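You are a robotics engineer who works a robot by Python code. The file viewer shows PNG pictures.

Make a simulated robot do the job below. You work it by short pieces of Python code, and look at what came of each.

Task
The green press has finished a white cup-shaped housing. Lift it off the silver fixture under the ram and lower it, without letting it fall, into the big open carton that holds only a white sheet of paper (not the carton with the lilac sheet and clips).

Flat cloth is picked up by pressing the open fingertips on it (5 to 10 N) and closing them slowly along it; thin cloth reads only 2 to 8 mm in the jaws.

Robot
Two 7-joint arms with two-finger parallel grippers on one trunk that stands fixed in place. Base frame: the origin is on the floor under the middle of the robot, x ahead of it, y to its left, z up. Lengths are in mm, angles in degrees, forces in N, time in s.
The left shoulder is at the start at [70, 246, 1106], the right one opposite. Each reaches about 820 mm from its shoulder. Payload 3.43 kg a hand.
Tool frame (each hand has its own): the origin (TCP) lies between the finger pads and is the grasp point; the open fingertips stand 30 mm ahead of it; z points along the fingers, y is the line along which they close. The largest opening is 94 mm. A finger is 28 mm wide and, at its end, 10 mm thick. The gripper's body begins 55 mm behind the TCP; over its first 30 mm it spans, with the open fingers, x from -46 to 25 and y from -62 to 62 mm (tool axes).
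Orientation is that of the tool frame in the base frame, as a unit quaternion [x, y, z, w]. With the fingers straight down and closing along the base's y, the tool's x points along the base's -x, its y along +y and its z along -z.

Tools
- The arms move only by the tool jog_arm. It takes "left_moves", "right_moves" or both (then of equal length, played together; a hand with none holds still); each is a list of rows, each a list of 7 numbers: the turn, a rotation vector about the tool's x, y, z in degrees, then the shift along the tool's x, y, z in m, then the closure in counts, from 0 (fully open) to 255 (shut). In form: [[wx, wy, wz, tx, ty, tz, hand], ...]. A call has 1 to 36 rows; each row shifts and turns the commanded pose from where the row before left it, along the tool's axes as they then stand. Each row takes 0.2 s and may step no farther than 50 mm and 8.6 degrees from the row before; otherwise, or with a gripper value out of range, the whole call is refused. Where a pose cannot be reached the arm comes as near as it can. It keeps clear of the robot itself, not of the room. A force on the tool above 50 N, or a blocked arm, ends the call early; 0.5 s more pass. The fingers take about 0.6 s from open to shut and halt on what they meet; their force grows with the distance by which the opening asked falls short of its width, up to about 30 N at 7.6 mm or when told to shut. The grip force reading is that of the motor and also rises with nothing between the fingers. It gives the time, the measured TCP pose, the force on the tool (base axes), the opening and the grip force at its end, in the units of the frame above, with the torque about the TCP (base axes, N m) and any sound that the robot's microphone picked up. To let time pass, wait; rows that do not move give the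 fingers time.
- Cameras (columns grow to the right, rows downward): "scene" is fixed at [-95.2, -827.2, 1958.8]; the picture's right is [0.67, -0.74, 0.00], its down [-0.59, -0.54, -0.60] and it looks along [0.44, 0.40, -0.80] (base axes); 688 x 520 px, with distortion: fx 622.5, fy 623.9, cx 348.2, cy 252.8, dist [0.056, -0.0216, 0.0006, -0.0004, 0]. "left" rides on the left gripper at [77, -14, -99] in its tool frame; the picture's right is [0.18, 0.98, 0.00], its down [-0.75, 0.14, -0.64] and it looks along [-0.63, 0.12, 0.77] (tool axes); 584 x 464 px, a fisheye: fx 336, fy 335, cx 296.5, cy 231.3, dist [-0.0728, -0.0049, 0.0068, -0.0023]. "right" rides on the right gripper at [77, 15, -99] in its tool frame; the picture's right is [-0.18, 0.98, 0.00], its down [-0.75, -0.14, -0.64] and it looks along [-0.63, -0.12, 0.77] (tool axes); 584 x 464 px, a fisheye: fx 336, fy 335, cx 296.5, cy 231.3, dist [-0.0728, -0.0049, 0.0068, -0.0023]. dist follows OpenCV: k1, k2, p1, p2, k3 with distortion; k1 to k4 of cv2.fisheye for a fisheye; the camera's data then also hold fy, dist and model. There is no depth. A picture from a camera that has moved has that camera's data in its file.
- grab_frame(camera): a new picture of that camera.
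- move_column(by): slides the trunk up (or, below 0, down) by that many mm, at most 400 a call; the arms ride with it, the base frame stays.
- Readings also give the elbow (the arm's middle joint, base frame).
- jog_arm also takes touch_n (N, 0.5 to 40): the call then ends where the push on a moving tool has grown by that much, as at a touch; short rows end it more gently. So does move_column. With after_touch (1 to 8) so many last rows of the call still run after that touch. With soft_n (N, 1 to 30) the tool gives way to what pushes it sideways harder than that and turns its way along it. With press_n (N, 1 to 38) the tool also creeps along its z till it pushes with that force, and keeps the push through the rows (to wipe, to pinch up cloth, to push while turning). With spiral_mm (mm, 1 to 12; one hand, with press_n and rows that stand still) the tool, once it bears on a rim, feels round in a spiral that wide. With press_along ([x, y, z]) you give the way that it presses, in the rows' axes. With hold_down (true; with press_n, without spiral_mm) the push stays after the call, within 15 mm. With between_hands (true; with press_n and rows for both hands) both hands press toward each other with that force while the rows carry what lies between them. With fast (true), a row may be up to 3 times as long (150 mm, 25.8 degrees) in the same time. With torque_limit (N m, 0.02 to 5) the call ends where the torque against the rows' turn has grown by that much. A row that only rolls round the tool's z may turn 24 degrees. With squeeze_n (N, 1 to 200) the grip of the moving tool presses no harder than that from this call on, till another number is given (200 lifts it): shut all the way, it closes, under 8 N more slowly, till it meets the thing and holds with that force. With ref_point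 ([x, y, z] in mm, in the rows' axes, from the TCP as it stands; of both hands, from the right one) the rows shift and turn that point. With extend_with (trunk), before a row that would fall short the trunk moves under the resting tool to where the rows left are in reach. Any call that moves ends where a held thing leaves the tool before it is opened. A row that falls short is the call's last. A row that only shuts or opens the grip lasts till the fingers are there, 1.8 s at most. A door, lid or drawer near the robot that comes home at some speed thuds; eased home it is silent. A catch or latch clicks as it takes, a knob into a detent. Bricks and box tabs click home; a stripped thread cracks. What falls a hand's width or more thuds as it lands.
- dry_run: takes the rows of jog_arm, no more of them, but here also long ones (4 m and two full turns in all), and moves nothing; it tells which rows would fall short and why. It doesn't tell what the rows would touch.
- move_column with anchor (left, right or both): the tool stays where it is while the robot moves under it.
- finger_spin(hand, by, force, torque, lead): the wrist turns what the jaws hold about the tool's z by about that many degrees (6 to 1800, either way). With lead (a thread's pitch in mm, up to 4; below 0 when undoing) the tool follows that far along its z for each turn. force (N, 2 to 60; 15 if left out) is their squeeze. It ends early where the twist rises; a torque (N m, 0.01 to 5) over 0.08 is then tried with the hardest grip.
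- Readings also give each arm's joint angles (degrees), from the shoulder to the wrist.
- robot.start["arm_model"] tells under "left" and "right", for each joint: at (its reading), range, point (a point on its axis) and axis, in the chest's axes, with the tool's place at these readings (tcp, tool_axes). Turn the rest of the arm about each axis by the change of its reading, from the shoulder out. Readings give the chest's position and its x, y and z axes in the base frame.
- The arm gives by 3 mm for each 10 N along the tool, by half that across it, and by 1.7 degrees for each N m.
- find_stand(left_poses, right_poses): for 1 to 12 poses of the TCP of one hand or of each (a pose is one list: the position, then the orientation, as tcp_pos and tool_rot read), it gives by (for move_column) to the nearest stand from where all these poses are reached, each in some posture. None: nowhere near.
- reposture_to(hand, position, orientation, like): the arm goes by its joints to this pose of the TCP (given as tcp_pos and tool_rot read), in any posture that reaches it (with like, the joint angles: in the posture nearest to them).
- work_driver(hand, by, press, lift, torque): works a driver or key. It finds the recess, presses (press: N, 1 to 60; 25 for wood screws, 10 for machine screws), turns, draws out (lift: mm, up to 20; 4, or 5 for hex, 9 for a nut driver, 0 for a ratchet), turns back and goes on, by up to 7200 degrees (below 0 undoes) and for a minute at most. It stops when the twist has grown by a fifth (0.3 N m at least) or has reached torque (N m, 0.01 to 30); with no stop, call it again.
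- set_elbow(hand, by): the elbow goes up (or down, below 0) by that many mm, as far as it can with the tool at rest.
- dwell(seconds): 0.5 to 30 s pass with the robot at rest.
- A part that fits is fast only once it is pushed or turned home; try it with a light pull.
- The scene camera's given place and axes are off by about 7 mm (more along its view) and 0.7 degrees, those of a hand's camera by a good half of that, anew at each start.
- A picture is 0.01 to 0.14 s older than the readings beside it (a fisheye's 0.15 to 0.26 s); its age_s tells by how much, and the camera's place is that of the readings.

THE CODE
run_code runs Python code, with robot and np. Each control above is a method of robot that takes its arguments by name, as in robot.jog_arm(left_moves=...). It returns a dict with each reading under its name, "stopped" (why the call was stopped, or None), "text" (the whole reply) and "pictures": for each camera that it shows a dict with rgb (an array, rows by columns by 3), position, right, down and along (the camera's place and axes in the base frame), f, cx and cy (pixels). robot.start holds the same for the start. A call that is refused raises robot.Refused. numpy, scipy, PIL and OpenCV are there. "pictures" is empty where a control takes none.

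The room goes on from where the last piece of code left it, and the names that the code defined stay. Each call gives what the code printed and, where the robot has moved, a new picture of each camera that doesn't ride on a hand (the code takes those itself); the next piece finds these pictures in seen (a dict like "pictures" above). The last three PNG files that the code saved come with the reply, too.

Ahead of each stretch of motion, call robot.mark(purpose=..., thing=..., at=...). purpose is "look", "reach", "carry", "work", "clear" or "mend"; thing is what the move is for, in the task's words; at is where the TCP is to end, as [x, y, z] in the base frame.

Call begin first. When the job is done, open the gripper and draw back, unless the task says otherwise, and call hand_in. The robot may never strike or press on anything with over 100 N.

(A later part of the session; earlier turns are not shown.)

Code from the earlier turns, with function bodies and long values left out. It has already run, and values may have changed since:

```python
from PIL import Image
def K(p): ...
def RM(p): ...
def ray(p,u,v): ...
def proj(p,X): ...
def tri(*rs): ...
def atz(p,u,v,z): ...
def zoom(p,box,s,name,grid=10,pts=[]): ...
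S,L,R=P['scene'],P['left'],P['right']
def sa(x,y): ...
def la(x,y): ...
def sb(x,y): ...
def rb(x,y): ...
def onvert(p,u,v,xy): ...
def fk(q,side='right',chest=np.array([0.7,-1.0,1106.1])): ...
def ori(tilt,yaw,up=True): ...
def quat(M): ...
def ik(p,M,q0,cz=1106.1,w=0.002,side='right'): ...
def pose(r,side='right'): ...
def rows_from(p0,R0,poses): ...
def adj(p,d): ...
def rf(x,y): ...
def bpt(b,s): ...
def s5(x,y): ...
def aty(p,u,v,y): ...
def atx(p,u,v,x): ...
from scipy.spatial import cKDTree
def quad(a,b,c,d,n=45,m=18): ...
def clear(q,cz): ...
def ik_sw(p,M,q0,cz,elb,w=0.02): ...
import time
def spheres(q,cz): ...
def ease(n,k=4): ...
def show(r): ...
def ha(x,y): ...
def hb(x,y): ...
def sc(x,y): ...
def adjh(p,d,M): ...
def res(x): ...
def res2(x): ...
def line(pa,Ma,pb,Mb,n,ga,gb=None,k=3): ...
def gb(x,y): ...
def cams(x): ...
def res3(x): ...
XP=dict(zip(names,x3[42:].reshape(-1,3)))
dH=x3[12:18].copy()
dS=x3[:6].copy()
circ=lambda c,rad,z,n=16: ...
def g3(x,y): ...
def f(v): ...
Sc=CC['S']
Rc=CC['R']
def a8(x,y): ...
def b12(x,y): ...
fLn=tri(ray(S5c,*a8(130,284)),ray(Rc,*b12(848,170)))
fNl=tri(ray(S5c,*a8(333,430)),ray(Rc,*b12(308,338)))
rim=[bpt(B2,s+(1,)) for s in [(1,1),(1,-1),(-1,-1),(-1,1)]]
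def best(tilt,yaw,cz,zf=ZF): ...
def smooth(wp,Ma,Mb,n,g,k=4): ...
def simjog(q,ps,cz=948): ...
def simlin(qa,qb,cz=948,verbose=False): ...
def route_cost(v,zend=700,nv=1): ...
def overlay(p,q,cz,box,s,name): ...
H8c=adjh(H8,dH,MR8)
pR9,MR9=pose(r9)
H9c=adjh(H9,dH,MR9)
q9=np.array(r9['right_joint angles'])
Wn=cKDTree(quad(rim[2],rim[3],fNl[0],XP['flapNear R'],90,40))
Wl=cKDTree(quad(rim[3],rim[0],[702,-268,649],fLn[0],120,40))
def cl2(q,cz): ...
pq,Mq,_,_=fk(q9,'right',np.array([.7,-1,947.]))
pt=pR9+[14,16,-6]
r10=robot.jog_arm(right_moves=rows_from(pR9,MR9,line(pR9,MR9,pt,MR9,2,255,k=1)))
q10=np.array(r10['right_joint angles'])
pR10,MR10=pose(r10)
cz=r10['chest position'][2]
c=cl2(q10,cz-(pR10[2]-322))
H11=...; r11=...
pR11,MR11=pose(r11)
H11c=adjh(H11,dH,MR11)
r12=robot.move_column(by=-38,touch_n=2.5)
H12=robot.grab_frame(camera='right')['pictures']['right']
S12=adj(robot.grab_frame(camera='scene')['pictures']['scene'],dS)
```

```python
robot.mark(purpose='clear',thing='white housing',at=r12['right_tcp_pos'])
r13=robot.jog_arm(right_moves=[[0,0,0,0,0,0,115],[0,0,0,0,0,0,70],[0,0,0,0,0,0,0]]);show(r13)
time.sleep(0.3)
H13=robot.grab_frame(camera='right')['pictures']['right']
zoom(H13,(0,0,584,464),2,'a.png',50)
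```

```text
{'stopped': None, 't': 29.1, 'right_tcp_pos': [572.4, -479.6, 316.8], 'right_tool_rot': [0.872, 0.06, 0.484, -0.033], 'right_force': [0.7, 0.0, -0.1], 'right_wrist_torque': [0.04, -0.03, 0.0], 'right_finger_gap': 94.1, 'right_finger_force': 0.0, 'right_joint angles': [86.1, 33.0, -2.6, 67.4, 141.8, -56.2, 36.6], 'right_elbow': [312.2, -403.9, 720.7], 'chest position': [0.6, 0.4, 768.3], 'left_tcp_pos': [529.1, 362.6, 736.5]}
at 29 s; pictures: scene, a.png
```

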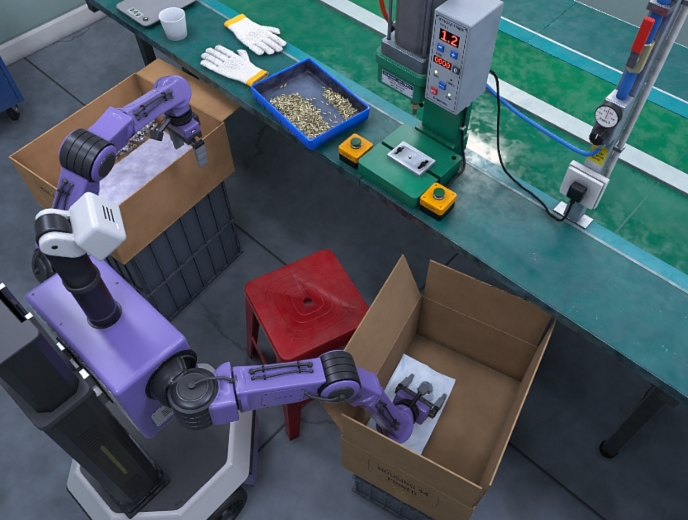

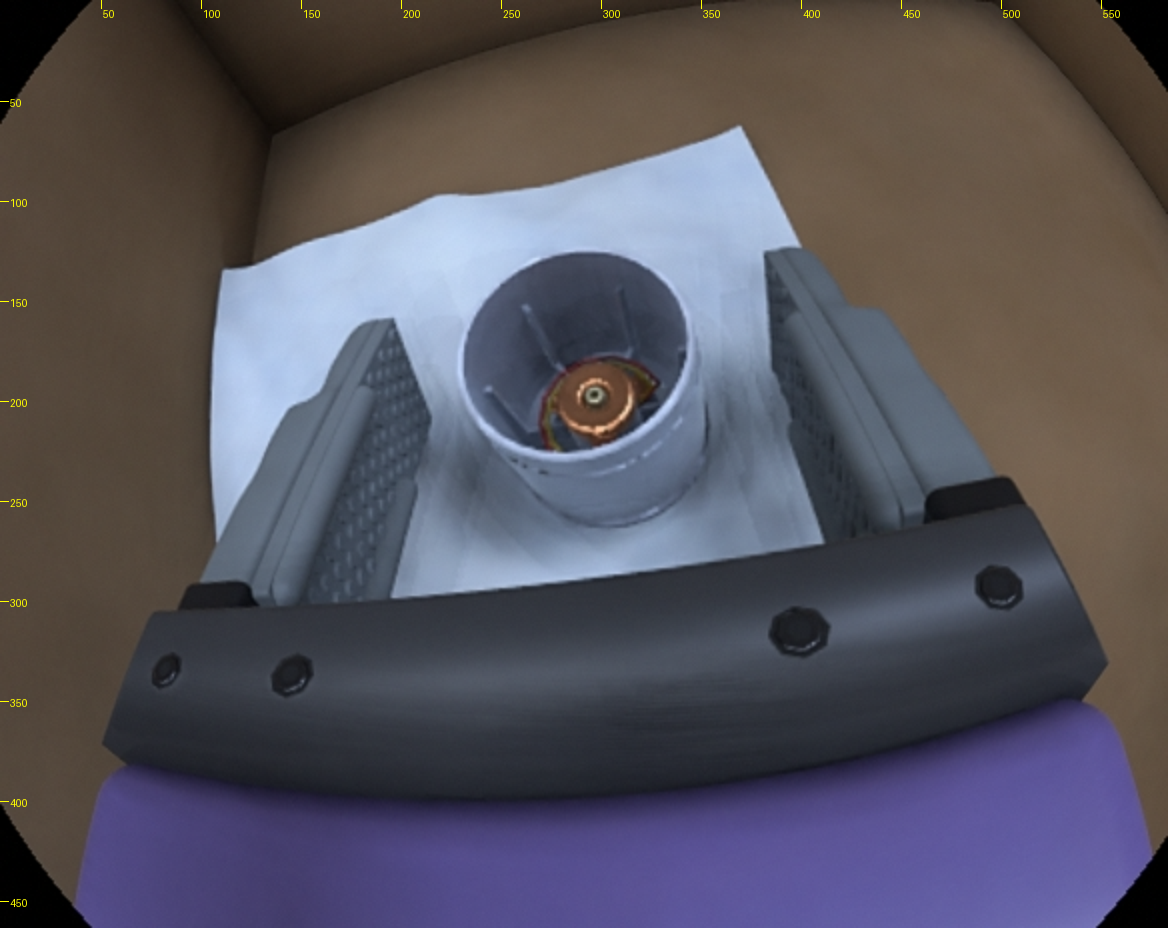

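```python
robot.mark(purpose='clear',thing='white housing',at=[572,-480,717])
r14=robot.move_column(by=400);show(r14);print([l for l in r14['text'].split('\n') if 'sound' in l or 'heard' in l])
S14=robot.grab_frame(camera='scene')['pictures']['scene']
zoom(S14,(310,230,570,520),4,'a.png',20)
zoom(S14,(320,60,500,240),5,'b.png',20)
d=np.abs(S14['rgb'].astype(int)-S['rgb'].astype(int)).sum(2);Image.fromarray(np.clip(d*2,0,255).astype(np.uint8)).save('c.png')
```

```text
{'stopped': None, 't': 34.5, 'right_tcp_pos': [572.5, -479.0, 716.3], 'right_tool_rot': [0.872, 0.06, 0.484, -0.033], 'right_force': [0.0, -0.8, 0.3], 'right_wrist_torque': [0.0, 0.01, -0.03], 'right_finger_gap': 94.1, 'right_finger_force': 0.1, 'right_joint angles': [85.2, 32.9, -2.3, 66.5, 141.8, -56.2, 36.9], 'right_elbow': [305.5, -405.6, 1123.0], 'chest position': [1.2, -1.4, 1172.1], 'left_tcp_pos': [527.2, 363.6, 1135.0]}
[]
at 35 s; pictures: scene, a.png, b.png, c.png
```

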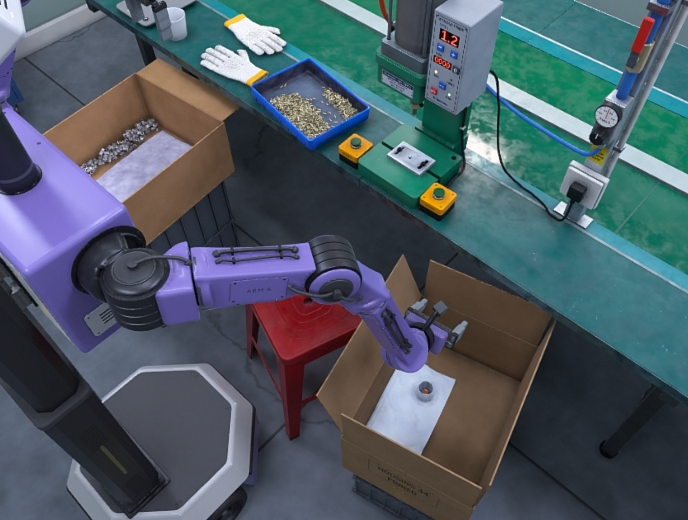

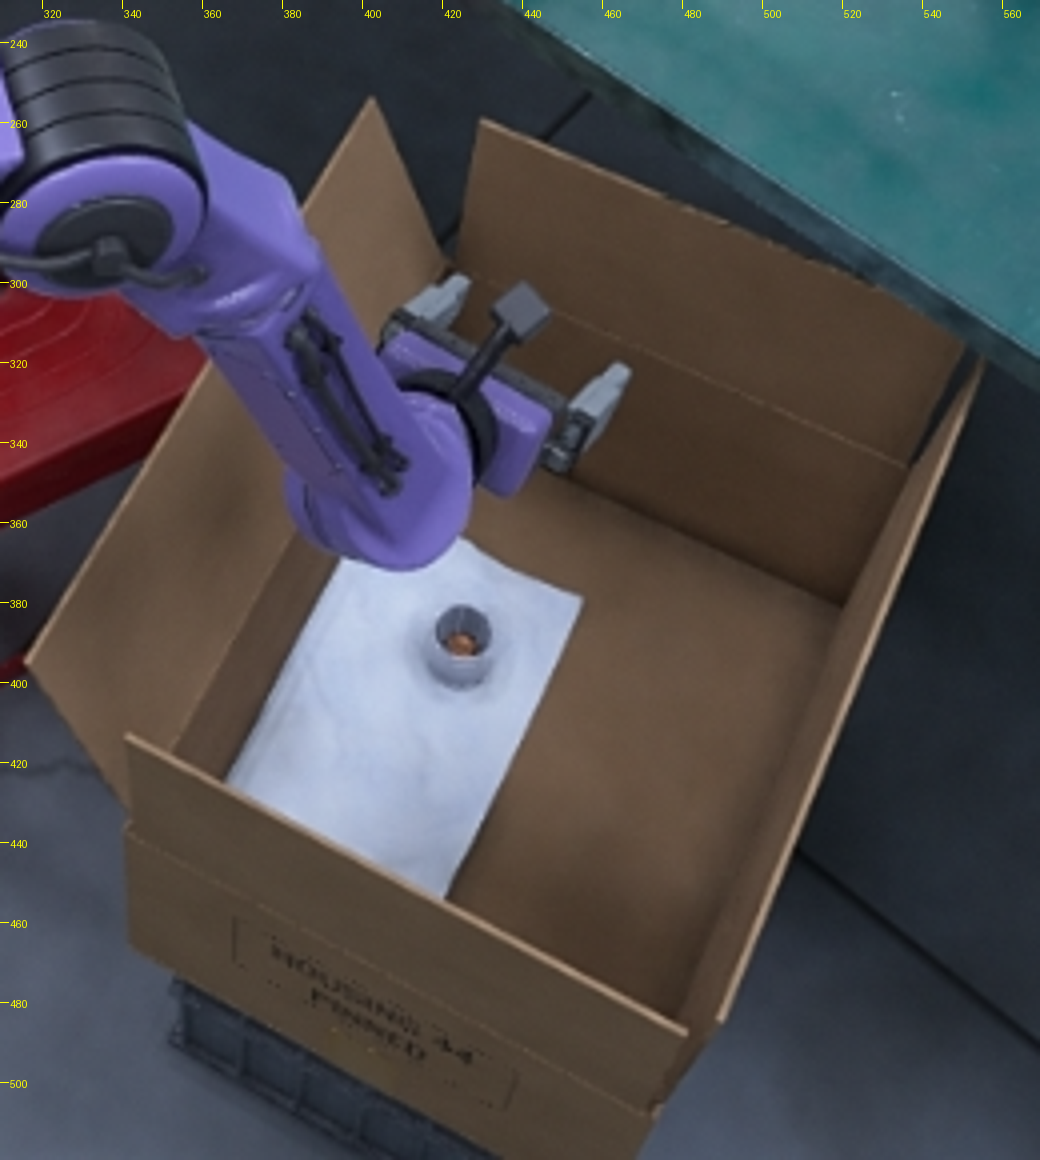

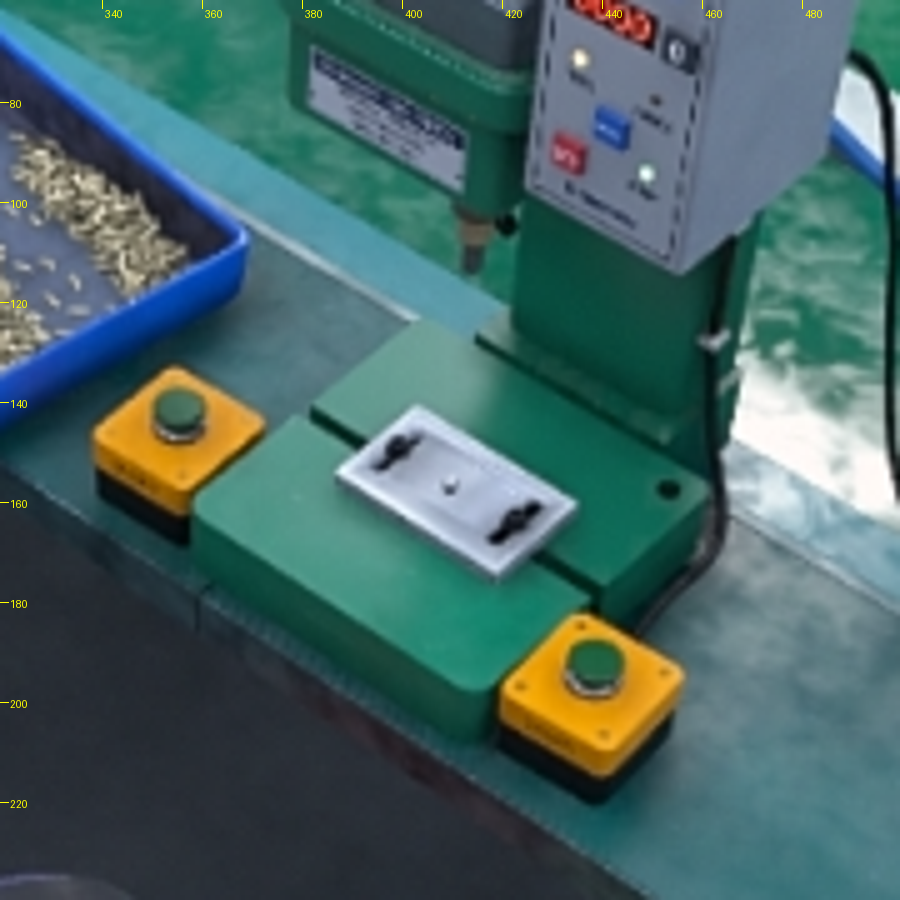

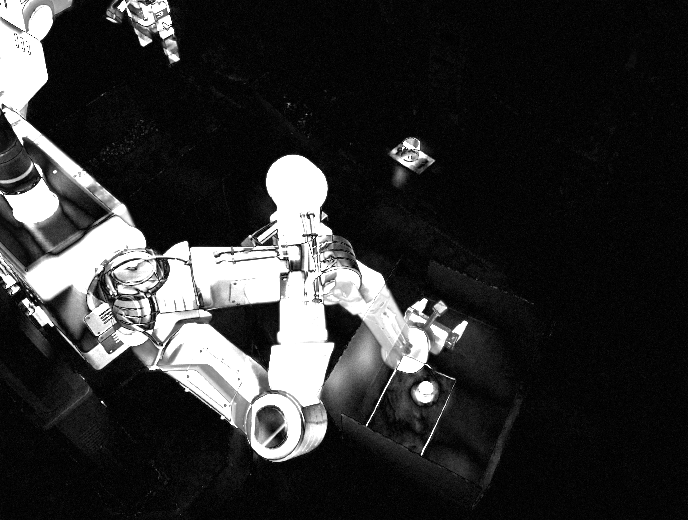

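Request:
hand_in()

```text
Handed in.
```

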